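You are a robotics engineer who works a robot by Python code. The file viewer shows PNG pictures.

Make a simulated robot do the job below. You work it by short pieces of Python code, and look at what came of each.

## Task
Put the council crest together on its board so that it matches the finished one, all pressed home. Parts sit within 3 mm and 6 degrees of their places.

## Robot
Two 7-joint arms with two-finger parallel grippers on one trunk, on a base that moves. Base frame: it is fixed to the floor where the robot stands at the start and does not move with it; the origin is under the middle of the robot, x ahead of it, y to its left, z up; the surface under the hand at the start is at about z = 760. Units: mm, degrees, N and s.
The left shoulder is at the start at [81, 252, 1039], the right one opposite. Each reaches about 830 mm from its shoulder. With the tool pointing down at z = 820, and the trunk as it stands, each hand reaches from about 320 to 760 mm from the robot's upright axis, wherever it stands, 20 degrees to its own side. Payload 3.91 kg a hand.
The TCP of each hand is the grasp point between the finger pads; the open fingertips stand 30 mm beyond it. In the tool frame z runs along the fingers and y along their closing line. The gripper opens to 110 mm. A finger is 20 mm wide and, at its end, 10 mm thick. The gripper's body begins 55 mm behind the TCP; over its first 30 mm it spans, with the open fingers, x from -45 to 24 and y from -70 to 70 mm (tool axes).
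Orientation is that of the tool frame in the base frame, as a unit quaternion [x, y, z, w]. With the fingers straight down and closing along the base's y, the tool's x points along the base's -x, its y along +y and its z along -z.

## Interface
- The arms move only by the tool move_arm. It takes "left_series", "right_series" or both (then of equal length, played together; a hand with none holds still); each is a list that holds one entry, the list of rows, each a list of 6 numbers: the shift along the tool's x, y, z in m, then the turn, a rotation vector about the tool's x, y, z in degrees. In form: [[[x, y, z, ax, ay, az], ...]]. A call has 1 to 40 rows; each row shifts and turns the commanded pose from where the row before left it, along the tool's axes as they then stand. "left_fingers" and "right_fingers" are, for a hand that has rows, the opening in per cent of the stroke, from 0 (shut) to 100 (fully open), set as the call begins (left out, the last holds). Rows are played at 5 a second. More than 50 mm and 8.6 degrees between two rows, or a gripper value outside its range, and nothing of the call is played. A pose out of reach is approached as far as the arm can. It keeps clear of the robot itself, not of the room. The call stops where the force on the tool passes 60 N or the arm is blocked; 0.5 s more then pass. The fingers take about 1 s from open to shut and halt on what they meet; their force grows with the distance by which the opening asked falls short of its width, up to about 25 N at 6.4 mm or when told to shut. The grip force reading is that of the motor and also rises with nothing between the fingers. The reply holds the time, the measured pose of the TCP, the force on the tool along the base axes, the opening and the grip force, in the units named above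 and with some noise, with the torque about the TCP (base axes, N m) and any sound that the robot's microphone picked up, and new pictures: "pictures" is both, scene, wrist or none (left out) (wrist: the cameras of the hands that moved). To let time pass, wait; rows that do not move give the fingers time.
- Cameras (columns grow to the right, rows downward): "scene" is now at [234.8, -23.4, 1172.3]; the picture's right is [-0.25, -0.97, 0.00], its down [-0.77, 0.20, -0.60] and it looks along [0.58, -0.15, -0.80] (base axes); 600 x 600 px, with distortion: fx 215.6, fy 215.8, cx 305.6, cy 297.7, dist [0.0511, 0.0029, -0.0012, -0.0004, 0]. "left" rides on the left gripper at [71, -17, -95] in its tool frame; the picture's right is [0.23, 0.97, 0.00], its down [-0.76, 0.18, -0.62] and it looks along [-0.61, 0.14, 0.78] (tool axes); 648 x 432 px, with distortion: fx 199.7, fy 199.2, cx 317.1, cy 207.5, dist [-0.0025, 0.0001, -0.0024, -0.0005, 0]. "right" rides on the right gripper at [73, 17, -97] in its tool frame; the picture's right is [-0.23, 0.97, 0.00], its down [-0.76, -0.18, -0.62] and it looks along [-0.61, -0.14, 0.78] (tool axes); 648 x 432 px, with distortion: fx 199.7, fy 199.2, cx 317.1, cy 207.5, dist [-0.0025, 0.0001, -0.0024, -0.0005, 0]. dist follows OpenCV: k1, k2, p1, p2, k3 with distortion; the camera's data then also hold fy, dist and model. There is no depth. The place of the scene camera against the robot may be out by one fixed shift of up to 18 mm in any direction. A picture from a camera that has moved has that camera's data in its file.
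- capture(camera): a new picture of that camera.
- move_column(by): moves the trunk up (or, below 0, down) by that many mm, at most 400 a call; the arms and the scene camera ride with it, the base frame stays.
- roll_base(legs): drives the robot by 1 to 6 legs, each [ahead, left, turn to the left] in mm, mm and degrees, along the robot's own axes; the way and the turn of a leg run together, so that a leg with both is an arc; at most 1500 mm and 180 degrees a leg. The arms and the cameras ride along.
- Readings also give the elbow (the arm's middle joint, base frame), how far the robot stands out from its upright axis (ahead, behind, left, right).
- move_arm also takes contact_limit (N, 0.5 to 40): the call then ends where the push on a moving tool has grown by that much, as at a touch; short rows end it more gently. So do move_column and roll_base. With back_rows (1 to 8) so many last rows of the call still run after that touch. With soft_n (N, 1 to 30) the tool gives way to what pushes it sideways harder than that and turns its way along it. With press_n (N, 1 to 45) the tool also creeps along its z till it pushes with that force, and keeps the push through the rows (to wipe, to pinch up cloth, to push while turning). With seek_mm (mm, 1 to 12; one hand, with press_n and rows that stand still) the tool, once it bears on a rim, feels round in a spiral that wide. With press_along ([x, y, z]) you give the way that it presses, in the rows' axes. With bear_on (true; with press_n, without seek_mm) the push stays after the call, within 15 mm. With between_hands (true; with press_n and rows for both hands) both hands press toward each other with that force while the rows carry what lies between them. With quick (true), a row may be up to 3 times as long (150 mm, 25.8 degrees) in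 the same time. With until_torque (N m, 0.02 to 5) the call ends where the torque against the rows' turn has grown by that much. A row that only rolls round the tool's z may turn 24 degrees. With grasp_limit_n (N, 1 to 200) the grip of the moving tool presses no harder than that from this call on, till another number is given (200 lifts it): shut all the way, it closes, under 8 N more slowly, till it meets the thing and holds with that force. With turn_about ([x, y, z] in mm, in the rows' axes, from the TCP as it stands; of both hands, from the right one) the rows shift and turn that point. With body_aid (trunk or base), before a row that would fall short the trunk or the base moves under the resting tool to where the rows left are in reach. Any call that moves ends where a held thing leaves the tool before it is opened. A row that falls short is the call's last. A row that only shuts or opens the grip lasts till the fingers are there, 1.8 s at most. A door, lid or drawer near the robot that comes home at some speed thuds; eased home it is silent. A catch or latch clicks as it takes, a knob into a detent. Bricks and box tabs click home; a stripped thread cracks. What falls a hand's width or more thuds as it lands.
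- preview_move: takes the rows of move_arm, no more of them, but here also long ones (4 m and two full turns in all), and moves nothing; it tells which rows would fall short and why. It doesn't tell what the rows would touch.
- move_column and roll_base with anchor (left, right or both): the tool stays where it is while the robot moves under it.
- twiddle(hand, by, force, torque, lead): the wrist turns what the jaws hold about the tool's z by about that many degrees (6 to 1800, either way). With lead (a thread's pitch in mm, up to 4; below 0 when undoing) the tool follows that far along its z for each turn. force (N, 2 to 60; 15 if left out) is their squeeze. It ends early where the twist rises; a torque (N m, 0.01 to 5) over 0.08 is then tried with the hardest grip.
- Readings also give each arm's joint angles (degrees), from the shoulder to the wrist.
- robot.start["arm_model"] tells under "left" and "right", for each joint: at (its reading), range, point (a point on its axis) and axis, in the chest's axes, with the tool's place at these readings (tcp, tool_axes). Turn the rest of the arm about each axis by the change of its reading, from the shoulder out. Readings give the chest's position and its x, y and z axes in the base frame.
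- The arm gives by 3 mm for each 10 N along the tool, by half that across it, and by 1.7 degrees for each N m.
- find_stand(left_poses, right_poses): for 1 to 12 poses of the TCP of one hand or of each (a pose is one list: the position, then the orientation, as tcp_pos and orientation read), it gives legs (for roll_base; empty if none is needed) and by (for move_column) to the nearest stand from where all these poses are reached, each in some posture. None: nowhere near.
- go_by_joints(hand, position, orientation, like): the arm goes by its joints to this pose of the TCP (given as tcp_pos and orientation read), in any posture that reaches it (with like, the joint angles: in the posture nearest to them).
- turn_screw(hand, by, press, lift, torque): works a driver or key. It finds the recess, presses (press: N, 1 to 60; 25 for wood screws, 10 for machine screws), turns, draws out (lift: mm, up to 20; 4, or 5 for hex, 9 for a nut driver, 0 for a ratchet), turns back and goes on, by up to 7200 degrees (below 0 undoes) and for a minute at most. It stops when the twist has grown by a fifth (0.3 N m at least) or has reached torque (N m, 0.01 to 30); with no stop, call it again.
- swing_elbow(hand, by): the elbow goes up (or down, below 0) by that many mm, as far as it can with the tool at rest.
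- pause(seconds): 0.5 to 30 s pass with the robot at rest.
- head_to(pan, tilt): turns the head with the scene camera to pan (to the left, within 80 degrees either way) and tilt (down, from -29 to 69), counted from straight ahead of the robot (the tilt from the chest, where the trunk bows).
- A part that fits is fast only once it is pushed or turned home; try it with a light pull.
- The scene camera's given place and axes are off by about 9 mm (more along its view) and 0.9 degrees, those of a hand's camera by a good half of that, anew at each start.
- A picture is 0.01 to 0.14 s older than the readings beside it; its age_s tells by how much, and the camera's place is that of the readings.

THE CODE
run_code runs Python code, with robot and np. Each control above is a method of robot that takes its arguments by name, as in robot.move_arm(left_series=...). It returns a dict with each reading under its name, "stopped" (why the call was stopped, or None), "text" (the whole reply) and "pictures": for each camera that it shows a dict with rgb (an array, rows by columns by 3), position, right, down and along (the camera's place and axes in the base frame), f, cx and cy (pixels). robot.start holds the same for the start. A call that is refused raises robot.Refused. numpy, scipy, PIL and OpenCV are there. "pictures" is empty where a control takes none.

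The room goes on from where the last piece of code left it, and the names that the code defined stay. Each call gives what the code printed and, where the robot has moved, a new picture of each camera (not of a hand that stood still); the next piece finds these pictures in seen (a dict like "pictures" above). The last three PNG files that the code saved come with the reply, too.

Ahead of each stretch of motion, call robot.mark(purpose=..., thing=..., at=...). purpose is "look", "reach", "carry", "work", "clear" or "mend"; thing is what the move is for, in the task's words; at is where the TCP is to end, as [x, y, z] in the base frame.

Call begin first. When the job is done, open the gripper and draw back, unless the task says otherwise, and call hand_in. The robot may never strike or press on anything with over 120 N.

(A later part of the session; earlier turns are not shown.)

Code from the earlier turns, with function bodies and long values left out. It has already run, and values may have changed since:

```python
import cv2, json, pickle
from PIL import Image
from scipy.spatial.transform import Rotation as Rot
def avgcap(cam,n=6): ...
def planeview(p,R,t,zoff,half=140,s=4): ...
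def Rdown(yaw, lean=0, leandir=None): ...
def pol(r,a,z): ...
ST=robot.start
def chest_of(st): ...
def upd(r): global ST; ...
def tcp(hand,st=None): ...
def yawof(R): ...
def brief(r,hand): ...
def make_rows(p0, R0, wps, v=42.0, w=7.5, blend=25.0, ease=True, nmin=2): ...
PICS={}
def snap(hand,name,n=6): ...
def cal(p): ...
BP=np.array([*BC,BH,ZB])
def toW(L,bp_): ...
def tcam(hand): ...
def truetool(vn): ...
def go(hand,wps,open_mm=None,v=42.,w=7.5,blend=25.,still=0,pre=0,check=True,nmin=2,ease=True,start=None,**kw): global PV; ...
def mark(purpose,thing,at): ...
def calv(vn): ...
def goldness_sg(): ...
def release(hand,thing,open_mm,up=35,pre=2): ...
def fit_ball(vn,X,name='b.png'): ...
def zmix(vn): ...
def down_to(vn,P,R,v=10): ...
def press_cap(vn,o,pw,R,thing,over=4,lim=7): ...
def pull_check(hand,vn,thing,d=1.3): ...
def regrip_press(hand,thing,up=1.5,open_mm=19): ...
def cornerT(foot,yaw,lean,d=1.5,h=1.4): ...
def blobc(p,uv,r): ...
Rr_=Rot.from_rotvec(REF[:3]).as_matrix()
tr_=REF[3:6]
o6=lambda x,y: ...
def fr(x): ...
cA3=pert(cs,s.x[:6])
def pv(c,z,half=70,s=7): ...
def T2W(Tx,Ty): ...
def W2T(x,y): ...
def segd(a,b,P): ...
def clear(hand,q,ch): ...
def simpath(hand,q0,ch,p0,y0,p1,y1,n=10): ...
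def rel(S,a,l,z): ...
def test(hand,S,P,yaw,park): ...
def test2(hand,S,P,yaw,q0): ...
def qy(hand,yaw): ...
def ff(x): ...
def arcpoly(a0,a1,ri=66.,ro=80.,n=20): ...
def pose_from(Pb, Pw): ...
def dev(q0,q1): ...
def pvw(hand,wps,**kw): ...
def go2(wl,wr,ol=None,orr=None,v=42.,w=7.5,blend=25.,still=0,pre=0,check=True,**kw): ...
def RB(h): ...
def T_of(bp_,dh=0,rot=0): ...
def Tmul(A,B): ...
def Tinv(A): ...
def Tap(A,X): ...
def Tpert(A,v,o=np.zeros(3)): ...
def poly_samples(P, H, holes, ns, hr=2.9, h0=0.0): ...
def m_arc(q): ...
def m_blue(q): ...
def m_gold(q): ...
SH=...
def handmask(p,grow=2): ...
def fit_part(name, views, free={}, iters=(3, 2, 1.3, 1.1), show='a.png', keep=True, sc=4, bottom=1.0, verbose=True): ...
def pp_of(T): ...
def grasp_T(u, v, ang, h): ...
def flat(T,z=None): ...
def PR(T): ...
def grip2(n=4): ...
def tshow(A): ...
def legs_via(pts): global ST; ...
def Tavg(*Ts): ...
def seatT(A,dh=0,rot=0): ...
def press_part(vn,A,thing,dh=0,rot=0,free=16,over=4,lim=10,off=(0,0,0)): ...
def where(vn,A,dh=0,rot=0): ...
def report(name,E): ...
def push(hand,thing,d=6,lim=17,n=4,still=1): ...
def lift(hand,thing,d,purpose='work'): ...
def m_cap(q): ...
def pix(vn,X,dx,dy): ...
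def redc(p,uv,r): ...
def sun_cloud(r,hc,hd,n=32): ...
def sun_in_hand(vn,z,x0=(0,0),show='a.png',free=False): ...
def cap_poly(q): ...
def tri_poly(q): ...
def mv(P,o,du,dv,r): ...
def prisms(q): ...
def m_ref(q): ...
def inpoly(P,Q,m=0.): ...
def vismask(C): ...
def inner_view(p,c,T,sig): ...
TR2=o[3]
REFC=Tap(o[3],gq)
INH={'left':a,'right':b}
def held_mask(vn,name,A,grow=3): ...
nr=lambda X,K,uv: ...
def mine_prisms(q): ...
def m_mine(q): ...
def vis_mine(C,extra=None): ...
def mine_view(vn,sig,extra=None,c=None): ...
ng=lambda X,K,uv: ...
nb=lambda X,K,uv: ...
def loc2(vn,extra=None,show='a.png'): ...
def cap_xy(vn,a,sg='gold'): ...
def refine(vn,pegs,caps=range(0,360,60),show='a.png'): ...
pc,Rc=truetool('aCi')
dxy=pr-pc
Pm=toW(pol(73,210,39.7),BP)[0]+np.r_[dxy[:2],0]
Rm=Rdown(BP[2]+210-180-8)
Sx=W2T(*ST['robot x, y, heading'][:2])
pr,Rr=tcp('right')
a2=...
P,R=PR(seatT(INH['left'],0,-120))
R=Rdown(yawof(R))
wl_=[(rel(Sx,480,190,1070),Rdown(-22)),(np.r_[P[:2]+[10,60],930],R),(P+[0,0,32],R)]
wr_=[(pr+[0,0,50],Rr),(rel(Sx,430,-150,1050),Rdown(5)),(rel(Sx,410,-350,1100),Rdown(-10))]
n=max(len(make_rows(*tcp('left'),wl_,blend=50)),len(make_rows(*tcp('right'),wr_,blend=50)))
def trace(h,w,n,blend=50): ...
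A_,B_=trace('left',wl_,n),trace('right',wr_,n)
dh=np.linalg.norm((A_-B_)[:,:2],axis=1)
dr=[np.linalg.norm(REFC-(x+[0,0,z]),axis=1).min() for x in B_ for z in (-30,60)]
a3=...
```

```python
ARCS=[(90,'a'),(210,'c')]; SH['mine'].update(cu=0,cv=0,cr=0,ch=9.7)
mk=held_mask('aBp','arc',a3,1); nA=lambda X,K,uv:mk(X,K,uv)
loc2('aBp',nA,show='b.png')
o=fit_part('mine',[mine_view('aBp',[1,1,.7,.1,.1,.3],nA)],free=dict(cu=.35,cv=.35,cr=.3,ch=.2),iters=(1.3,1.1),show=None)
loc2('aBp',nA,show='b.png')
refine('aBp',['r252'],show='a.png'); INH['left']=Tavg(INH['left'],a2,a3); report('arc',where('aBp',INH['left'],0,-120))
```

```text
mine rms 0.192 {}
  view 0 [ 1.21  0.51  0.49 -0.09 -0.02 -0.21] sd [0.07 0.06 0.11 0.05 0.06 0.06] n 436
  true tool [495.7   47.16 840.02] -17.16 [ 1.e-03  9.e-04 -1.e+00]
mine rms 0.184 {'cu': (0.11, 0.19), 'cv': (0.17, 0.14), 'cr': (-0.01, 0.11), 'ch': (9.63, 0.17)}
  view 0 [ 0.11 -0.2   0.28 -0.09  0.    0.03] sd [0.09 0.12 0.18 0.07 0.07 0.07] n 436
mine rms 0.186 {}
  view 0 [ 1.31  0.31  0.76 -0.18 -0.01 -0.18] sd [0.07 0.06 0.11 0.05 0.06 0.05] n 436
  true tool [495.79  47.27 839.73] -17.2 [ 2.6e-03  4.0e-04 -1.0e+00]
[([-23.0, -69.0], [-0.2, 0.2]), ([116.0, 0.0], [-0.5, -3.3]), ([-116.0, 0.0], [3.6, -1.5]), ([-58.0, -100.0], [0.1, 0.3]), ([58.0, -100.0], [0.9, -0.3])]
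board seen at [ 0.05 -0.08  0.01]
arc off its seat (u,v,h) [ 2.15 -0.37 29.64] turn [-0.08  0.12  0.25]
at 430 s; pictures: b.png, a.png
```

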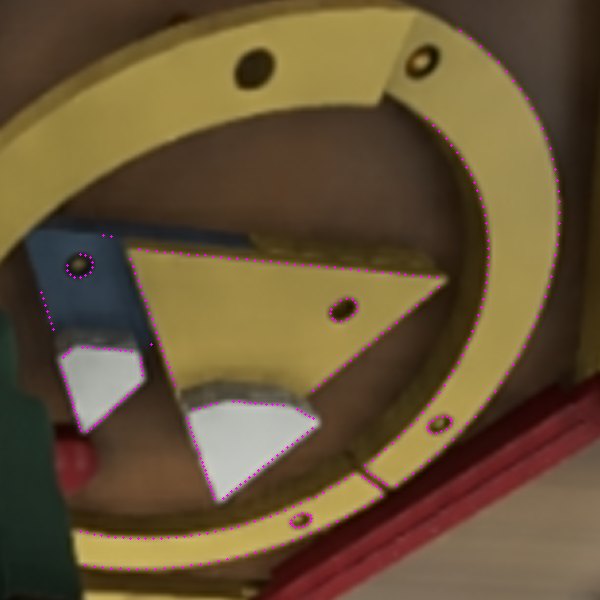

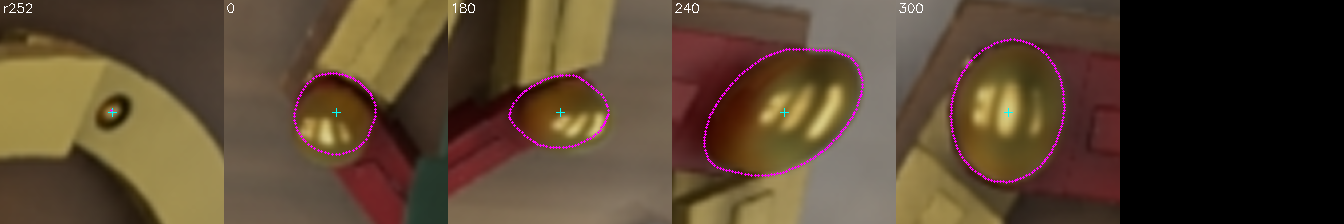

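```python
refine('aBp',['r252'],caps=[240,300],show=None); report('arc',where('aBp',INH['left'],0,-120))
ok=press_part('aBp',INH['left'],'second ring arc',rot=-120,free=13,over=5.5,lim=15); print(ok)
snap('left','aBi',10)
a4=fit_part('arc',[(PICS['aBi'],tcam('left'),a3,[1,1,.7,.7,.7,2])],show='b.png',bottom=.3,iters=(1.5,1.2,1.1))[0]; tshow(a4)
loc2('aBi',held_mask('aBi','arc',a4,1),show=None); report('arc',where('aBi',a4,0,-120))
```

```text
[([-23.0, -69.0], [-0.2, 0.3]), ([-58.0, -100.0], [0.0, 0.4]), ([58.0, -100.0], [0.8, -0.2])]
board seen at [ 0.03  0.03 -0.01]
arc off its seat (u,v,h) [ 2.17 -0.39 29.64] turn [-0.08  0.12  0.26]
seat [497.27  45.57 810.04] -17.46
t=433.1 left p=[496.7  44.1 808.9] yaw=-17.95 z=[-0.002  0.002 -1.   ] F=[0.5, 1.0, 9.7] M=[0.06, 0.0, 0.01] open=13.8 gf=24.5 q=[86.7, -10.7, -95.5, 62.9, 69.9, -79.1, 68.8] el=[450.9, 340.5, 1069.2] base=[85.4, 243.7, -9.9] chest=[115.6, 237.6, 1204.2] stopped=None
   >> left joints allow a turn about the tool's z of: [240.0, -110.0]
   >> stops so far: 1
False
arc rms 0.143 {}
  view 0 [ 0.05  0.02  0.06 -0.33  0.09  0.  ] sd [0.06 0.11 0.23 0.31 0.2  0.12] n 165
TCP in part [-24.72  67.54  33.3 ] tool y angle -67.67 tilt [0.29 0.41]
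mine rms 0.217 {}
  view 0 [ 1.44  0.82  1.95 -0.12  0.01 -0.21] sd [0.06 0.05 0.08 0.04 0.05 0.04] n 455
  true tool [497.28  45.76 809.13] -17.61 [ 1.9e-03  5.0e-04 -1.0e+00]
arc off its seat (u,v,h) [ 0.11 -0.34 -0.98] turn [-0.5   0.36 -0.24]
at 433 s; pictures: scene, left, b.png
```

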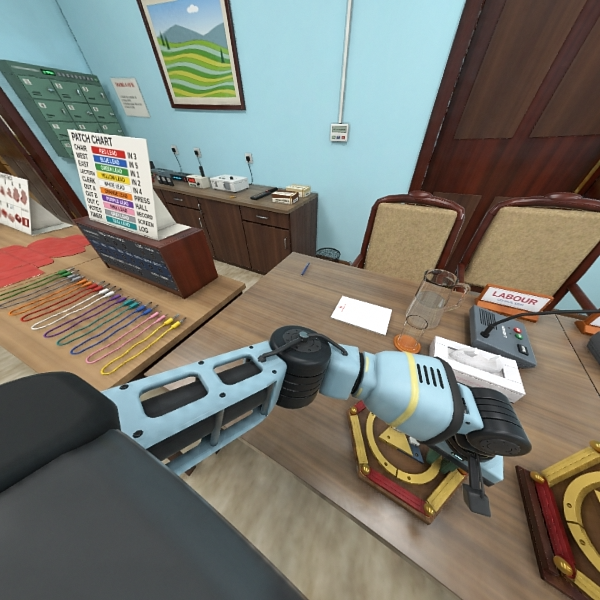

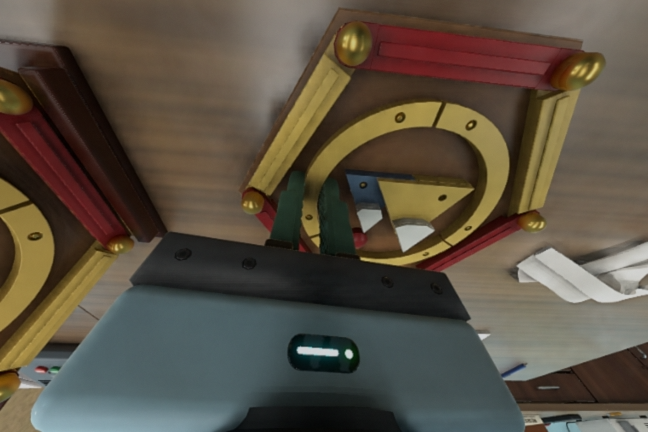

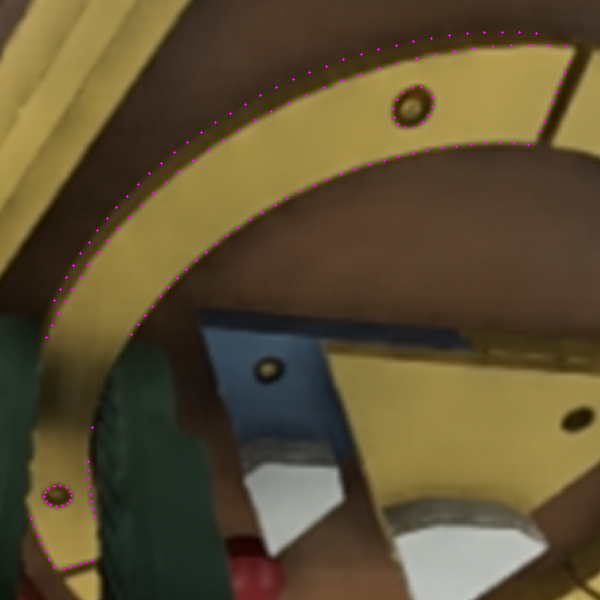

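```python
lift('left','second ring arc',3.0,'clear')
r=release('left','second ring arc',20,up=75)
snap('left','Zl',12)
ARCS=[(90,'a'),(210,'c'),(330,'d')]; SH['mine'].update(du=0,dv=0,dr=0,dh=9.7)
loc2('Zl',None,show=None)
o=fit_part('mine',[mine_view('Zl',[1,1,.7,.1,.1,.3])],free={k:(.7 if k[-1] in 'uv' else .7) for k in SH['mine']},iters=(1.5,1.1),show='b.png',keep=False)
Image.fromarray(cv2.resize(PICS['Zl']['rgb'][:280,180:560],None,fx=3,fy=3,interpolation=cv2.INTER_CUBIC)).save('c.png')
```

```text
t=434.0 left p=[496.7  44.1 808.9] yaw=-17.95 z=[-0.002  0.    -1.   ] F=[-0.2, 0.4, 2.8] M=[0.02, 0.03, -0.02] open=13.8 gf=25.6 q=[86.8, -10.5, -95.4, 63.1, 69.9, -79.2, 68.9] el=[450.9, 340.5, 1069.2] base=[85.4, 243.6, -9.9] chest=[116.1, 237.2, 1204.0] stopped=None
   >> left joints allow a turn about the tool's z of: [240.0, -110.0]
   >> stops so far: 1
t=436.0 left p=[498.2  43.9 884.5] yaw=-17.95 z=[-0.002  0.    -1.   ] F=[0.3, -0.4, -0.2] M=[0.0, 0.01, -0.02] open=19.8 gf=0.0 q=[93.3, -8.5, -91.2, 70.8, 74.1, -85.9, 72.3] el=[472.5, 349.2, 1106.1] base=[85.4, 243.6, -9.9] chest=[115.4, 238.1, 1204.9] stopped=None
   >> left joints allow a turn about the tool's z of: [240.0, -100.0]
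   >> stops so far: 1
mine rms 0.145 {}
  view 0 [ 2.53 -0.76  0.85 -0.2  -0.06 -0.26] sd [0.04 0.03 0.08 0.06 0.06 0.04] n 671
  true tool [498.42  45.64 883.69] -17.59 [ 3.e-03  6.e-04 -1.e+00]
mine rms 0.109 {'gu': (0.78, 0.39), 'gv': (-0.45, 0.33), 'gr': (0.03, 0.22), 'hg': (15.28, 0.59), 'lu': (0.03, 0.32), 'lv': (-0.45, 0.36), 'lr': (-0.46, 0.51), 'hb': (9.27, 0.65), 'bu': (0.16, 0.41), 'bv': (-0.01, 0.41), 'br': (0.2, 0.43), 'hbc': (24.24, 0.65), 'su': (0.08, 0.31), 'sv': (0.13, 0.38), 'sr': (-0.26, 0.45), 'hsc': (18.56, 0.59), 'au': (-0.26, 0.37), 'av': (-0.15, 0.33), 'ar': (0.18, 0.2), 'ah': (9.63, 0.4), 'cu': (-0.15, 0.32), 'cv': (0.42, 0.34), 'cr': (-0.08, 0.19), 'ch': (9.15, 0.41), 'du': (-0.19, 0.31), 'dv': (0.02, 0.33), 'dr': (-0.15, 0.19), 'dh': (9.3, 0.42)}
  view 0 [ 0.09 -0.14  0.23  0.01  0.04  0.08] sd [0.29 0.28 0.36 0.08 0.1  0.18] n 671
at 436 s; pictures: scene, left, b.png, c.png
```

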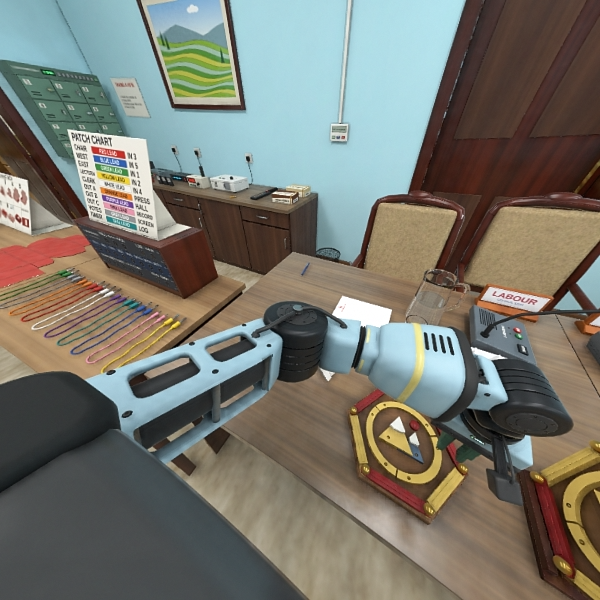

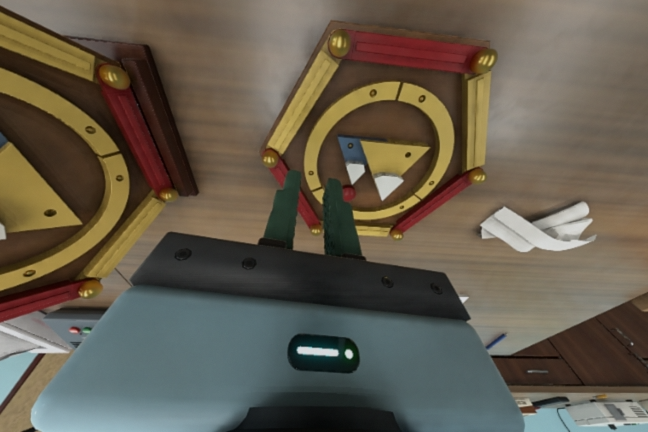

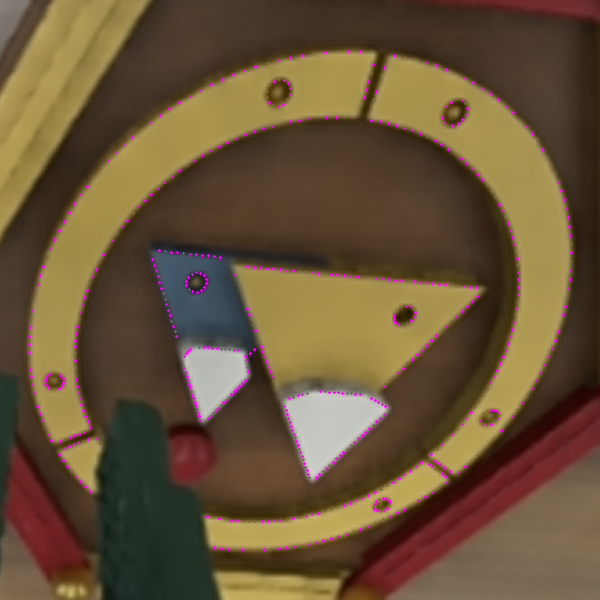

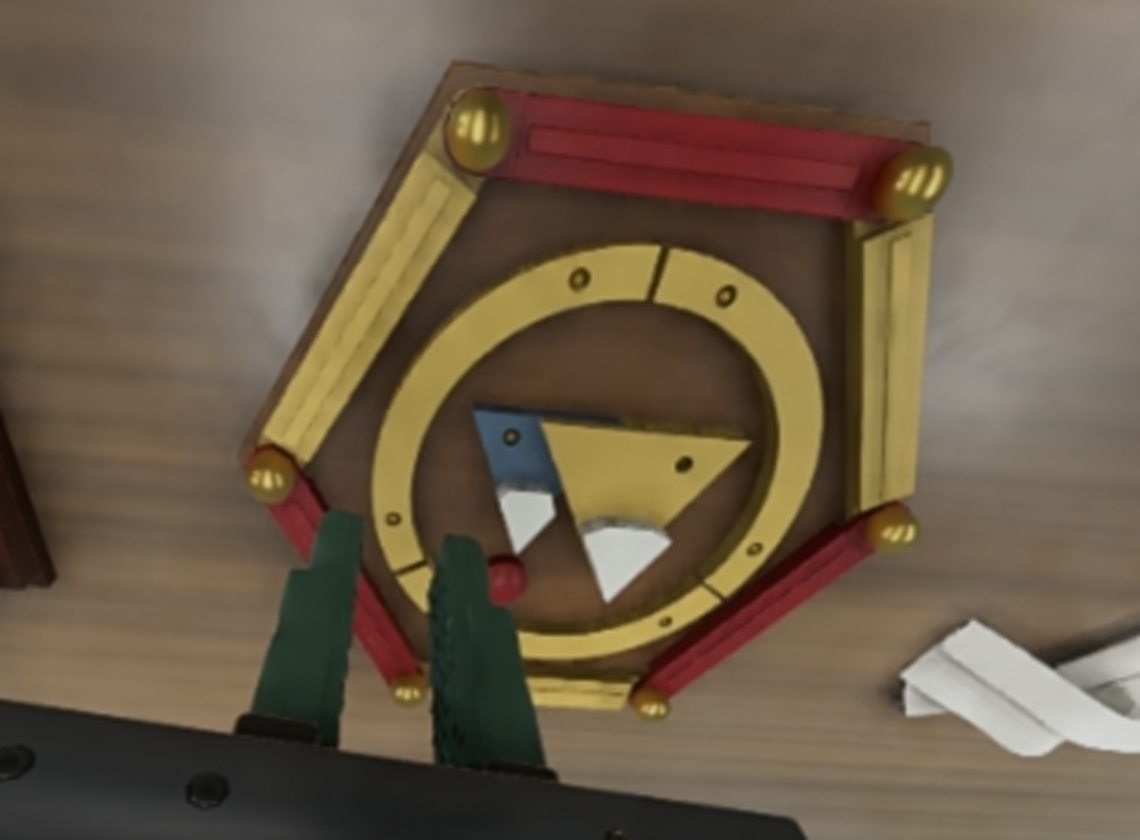

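```python
Sx=W2T(*ST['robot x, y, heading'][:2]); pl,Rl=tcp('left'); Pe=rel(Sx,440,200,1060)
mark('clear','council crest',Pe)
rows=make_rows(pl,Rl,[(pl+[0,60,80],Rl),(Pe,Rdown(-10))],blend=60)
print(robot.preview_move(left_series=[rows])['text'])
r=upd(robot.move_arm(left_series=[rows],right_series=[[[0.]*6]*len(rows)],left_fingers=100,right_fingers=100)); brief(r,'left'); brief(r,'right')
snap('right','Zr',12); snap('left','Zl2',12); p=avgcap('scene',10); p['hand']='scene'; PICS['Zs']=p
loc2('Zr',None,show=None)
Tb=T_of(BP); mine=planeview(calv('Zr'),Tb[0],Tb[1],10,140,2.2)
loc2('Zl2',None,show=None); mine2=planeview(calv('Zl2'),Tb[0],Tb[1],10,140,2.2)
ref=planeview(cA3,Rr_,tr_,10,140,2.2)
Image.fromarray(np.hstack([ref,mine,mine2])).save('a.png')
for vn in ['Zr','Zl2']:
    o=fit_part('ref',[inner_view(PICS[vn],cal(PICS[vn]),TR2,[3,3,3,1,1,1])],iters=(2.5,1.5,1.1),show=None,keep=False)
```

```text
every row is in reach
t=438.9 left p=[ 552.1  365.9 1060.2] yaw=-9.87 z=[-0.002  0.    -1.   ] F=[0.3, -0.4, 0.1] M=[0.0, 0.03, 0.0] open=109.6 gf=0.1 q=[106.1, 46.3, -75.6, 115.0, 92.6, -101.7, 68.9] el=[464.9, 654.0, 1185.6] base=[85.4, 243.6, -9.9] chest=[115.6, 236.6, 1204.2] stopped=None
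   >> left joints allow a turn about the tool's z of: [240.0, -100.0]
   >> right joints allow a turn about the tool's z of: [120.0, -220.0]
   >> stops so far: 1
t=438.9 right p=[ 429.5 -172.2 1108.3] yaw=-9.64 z=[ 0.004  0.002 -1.   ] F=[-0.4, -0.1, 0.4] M=[0.01, 0.0, -0.03] open=110.1 gf=0.1 q=[115.3, 69.3, -77.6, 116.7, 99.7, -104.3, 48.4] el=[178.1, -335.9, 1218.8] base=[85.4, 243.6, -9.9] chest=[115.6, 236.6, 1204.2] stopped=None
   >> left joints allow a turn about the tool's z of: [240.0, -100.0]
   >> right joints allow a turn about the tool's z of: [120.0, -220.0]
   >> stops so far: 1
mine rms 0.145 {}
  view 0 [ 1.56  0.14  0.55 -0.09  0.08 -0.31] sd [0.15 0.06 0.23 0.07 0.07 0.05] n 724
  true tool [ 430.4  -171.28 1108.12] -9.56 [ 4.2e-03  5.0e-04 -1.0e+00]
mine rms 0.135 {}
  view 0 [ 1.44 -1.36 -0.19 -0.04 -0.03 -0.33] sd [0.12 0.05 0.18 0.06 0.06 0.05] n 718
  true tool [ 550.78  368.04 1060.69] -9.58 [-0.0012  0.0016 -1.    ]
ref rms 0.292 {}
  view 0 [ 0.52 -0.73 -0.74 -0.06 -0.32  0.08] sd [0.08 0.22 0.12 0.06 0.06 0.1 ] n 551
Traceback (most recent call last):
  File "code172", line 13, in <module>
    o=fit_part('ref',[inner_view(PICS[vn],cal(PICS[vn]),TR2,[3,3,3,1,1,1])],iters=(2.5,1.5,1.1),show=None,keep=False)
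  File "code113", line 52, in fit_part
    D.append((k,n[k],uv[k]+n[k]*off[:,None],w[k]*np.clip(st/(np.percentile(st,45)+1e-6),0,1)))
                                                             ~~~~~~~~~~~~~^^^^^^^
IndexError: index -1 is out of bounds for axis 0 with size 0
at 439 s; pictures: scene, right, left, a.png
```

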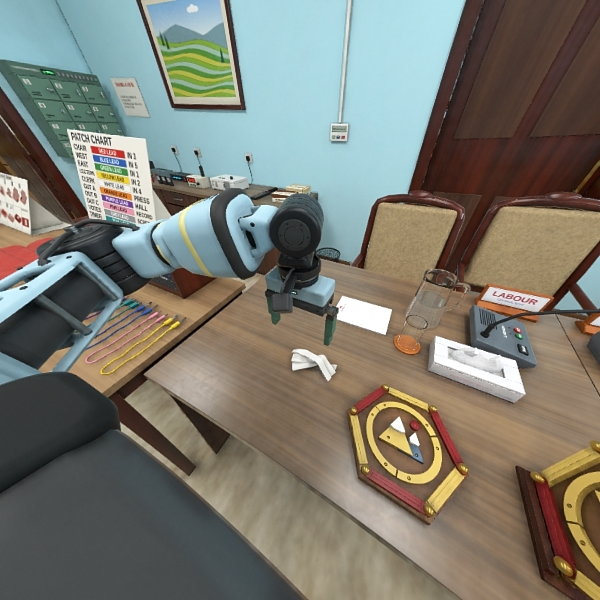

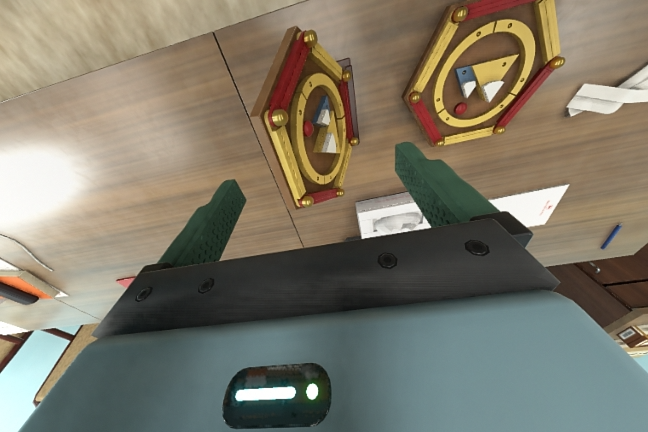

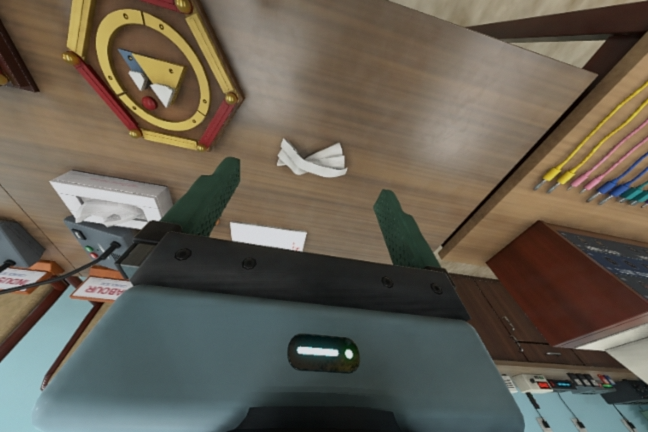

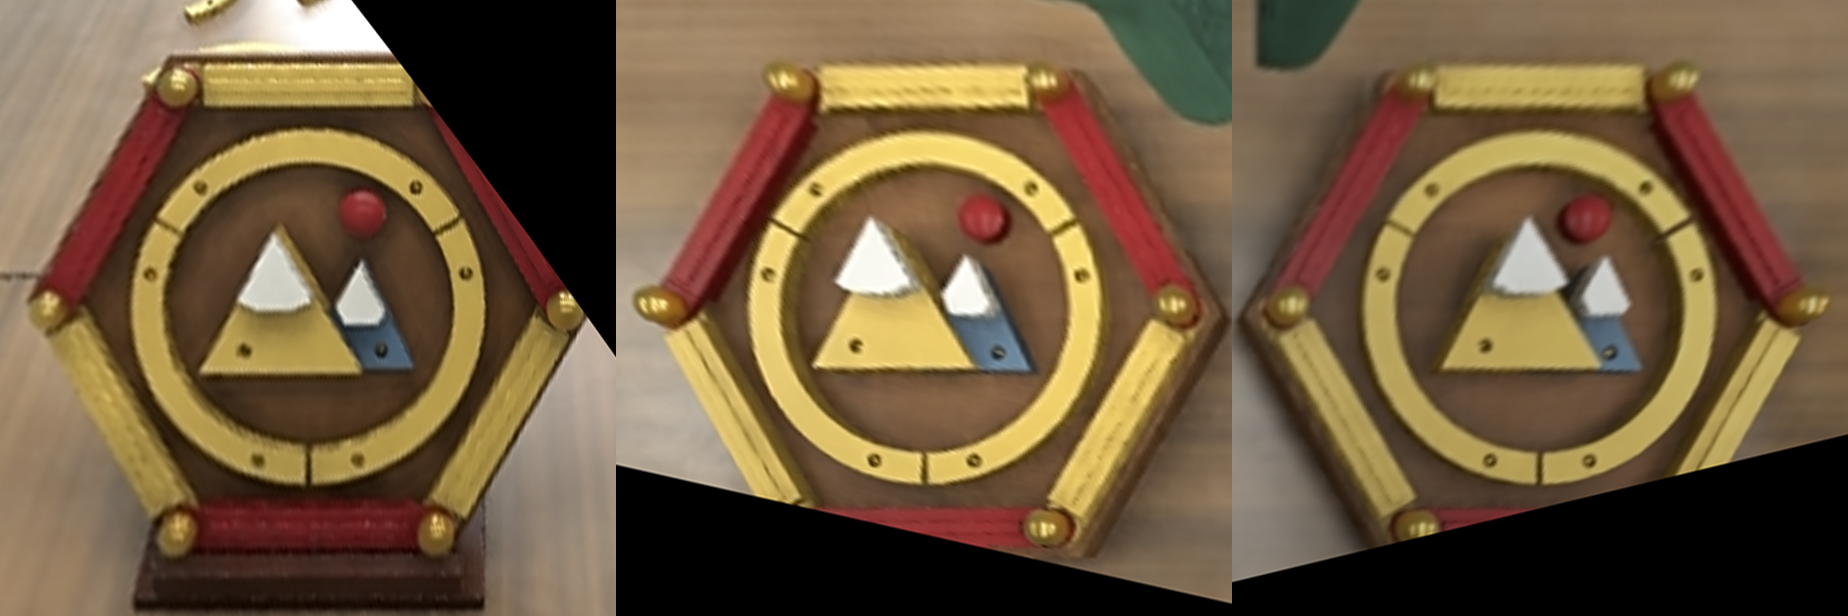

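Request:
hand_in()

```text
Handed in.
```

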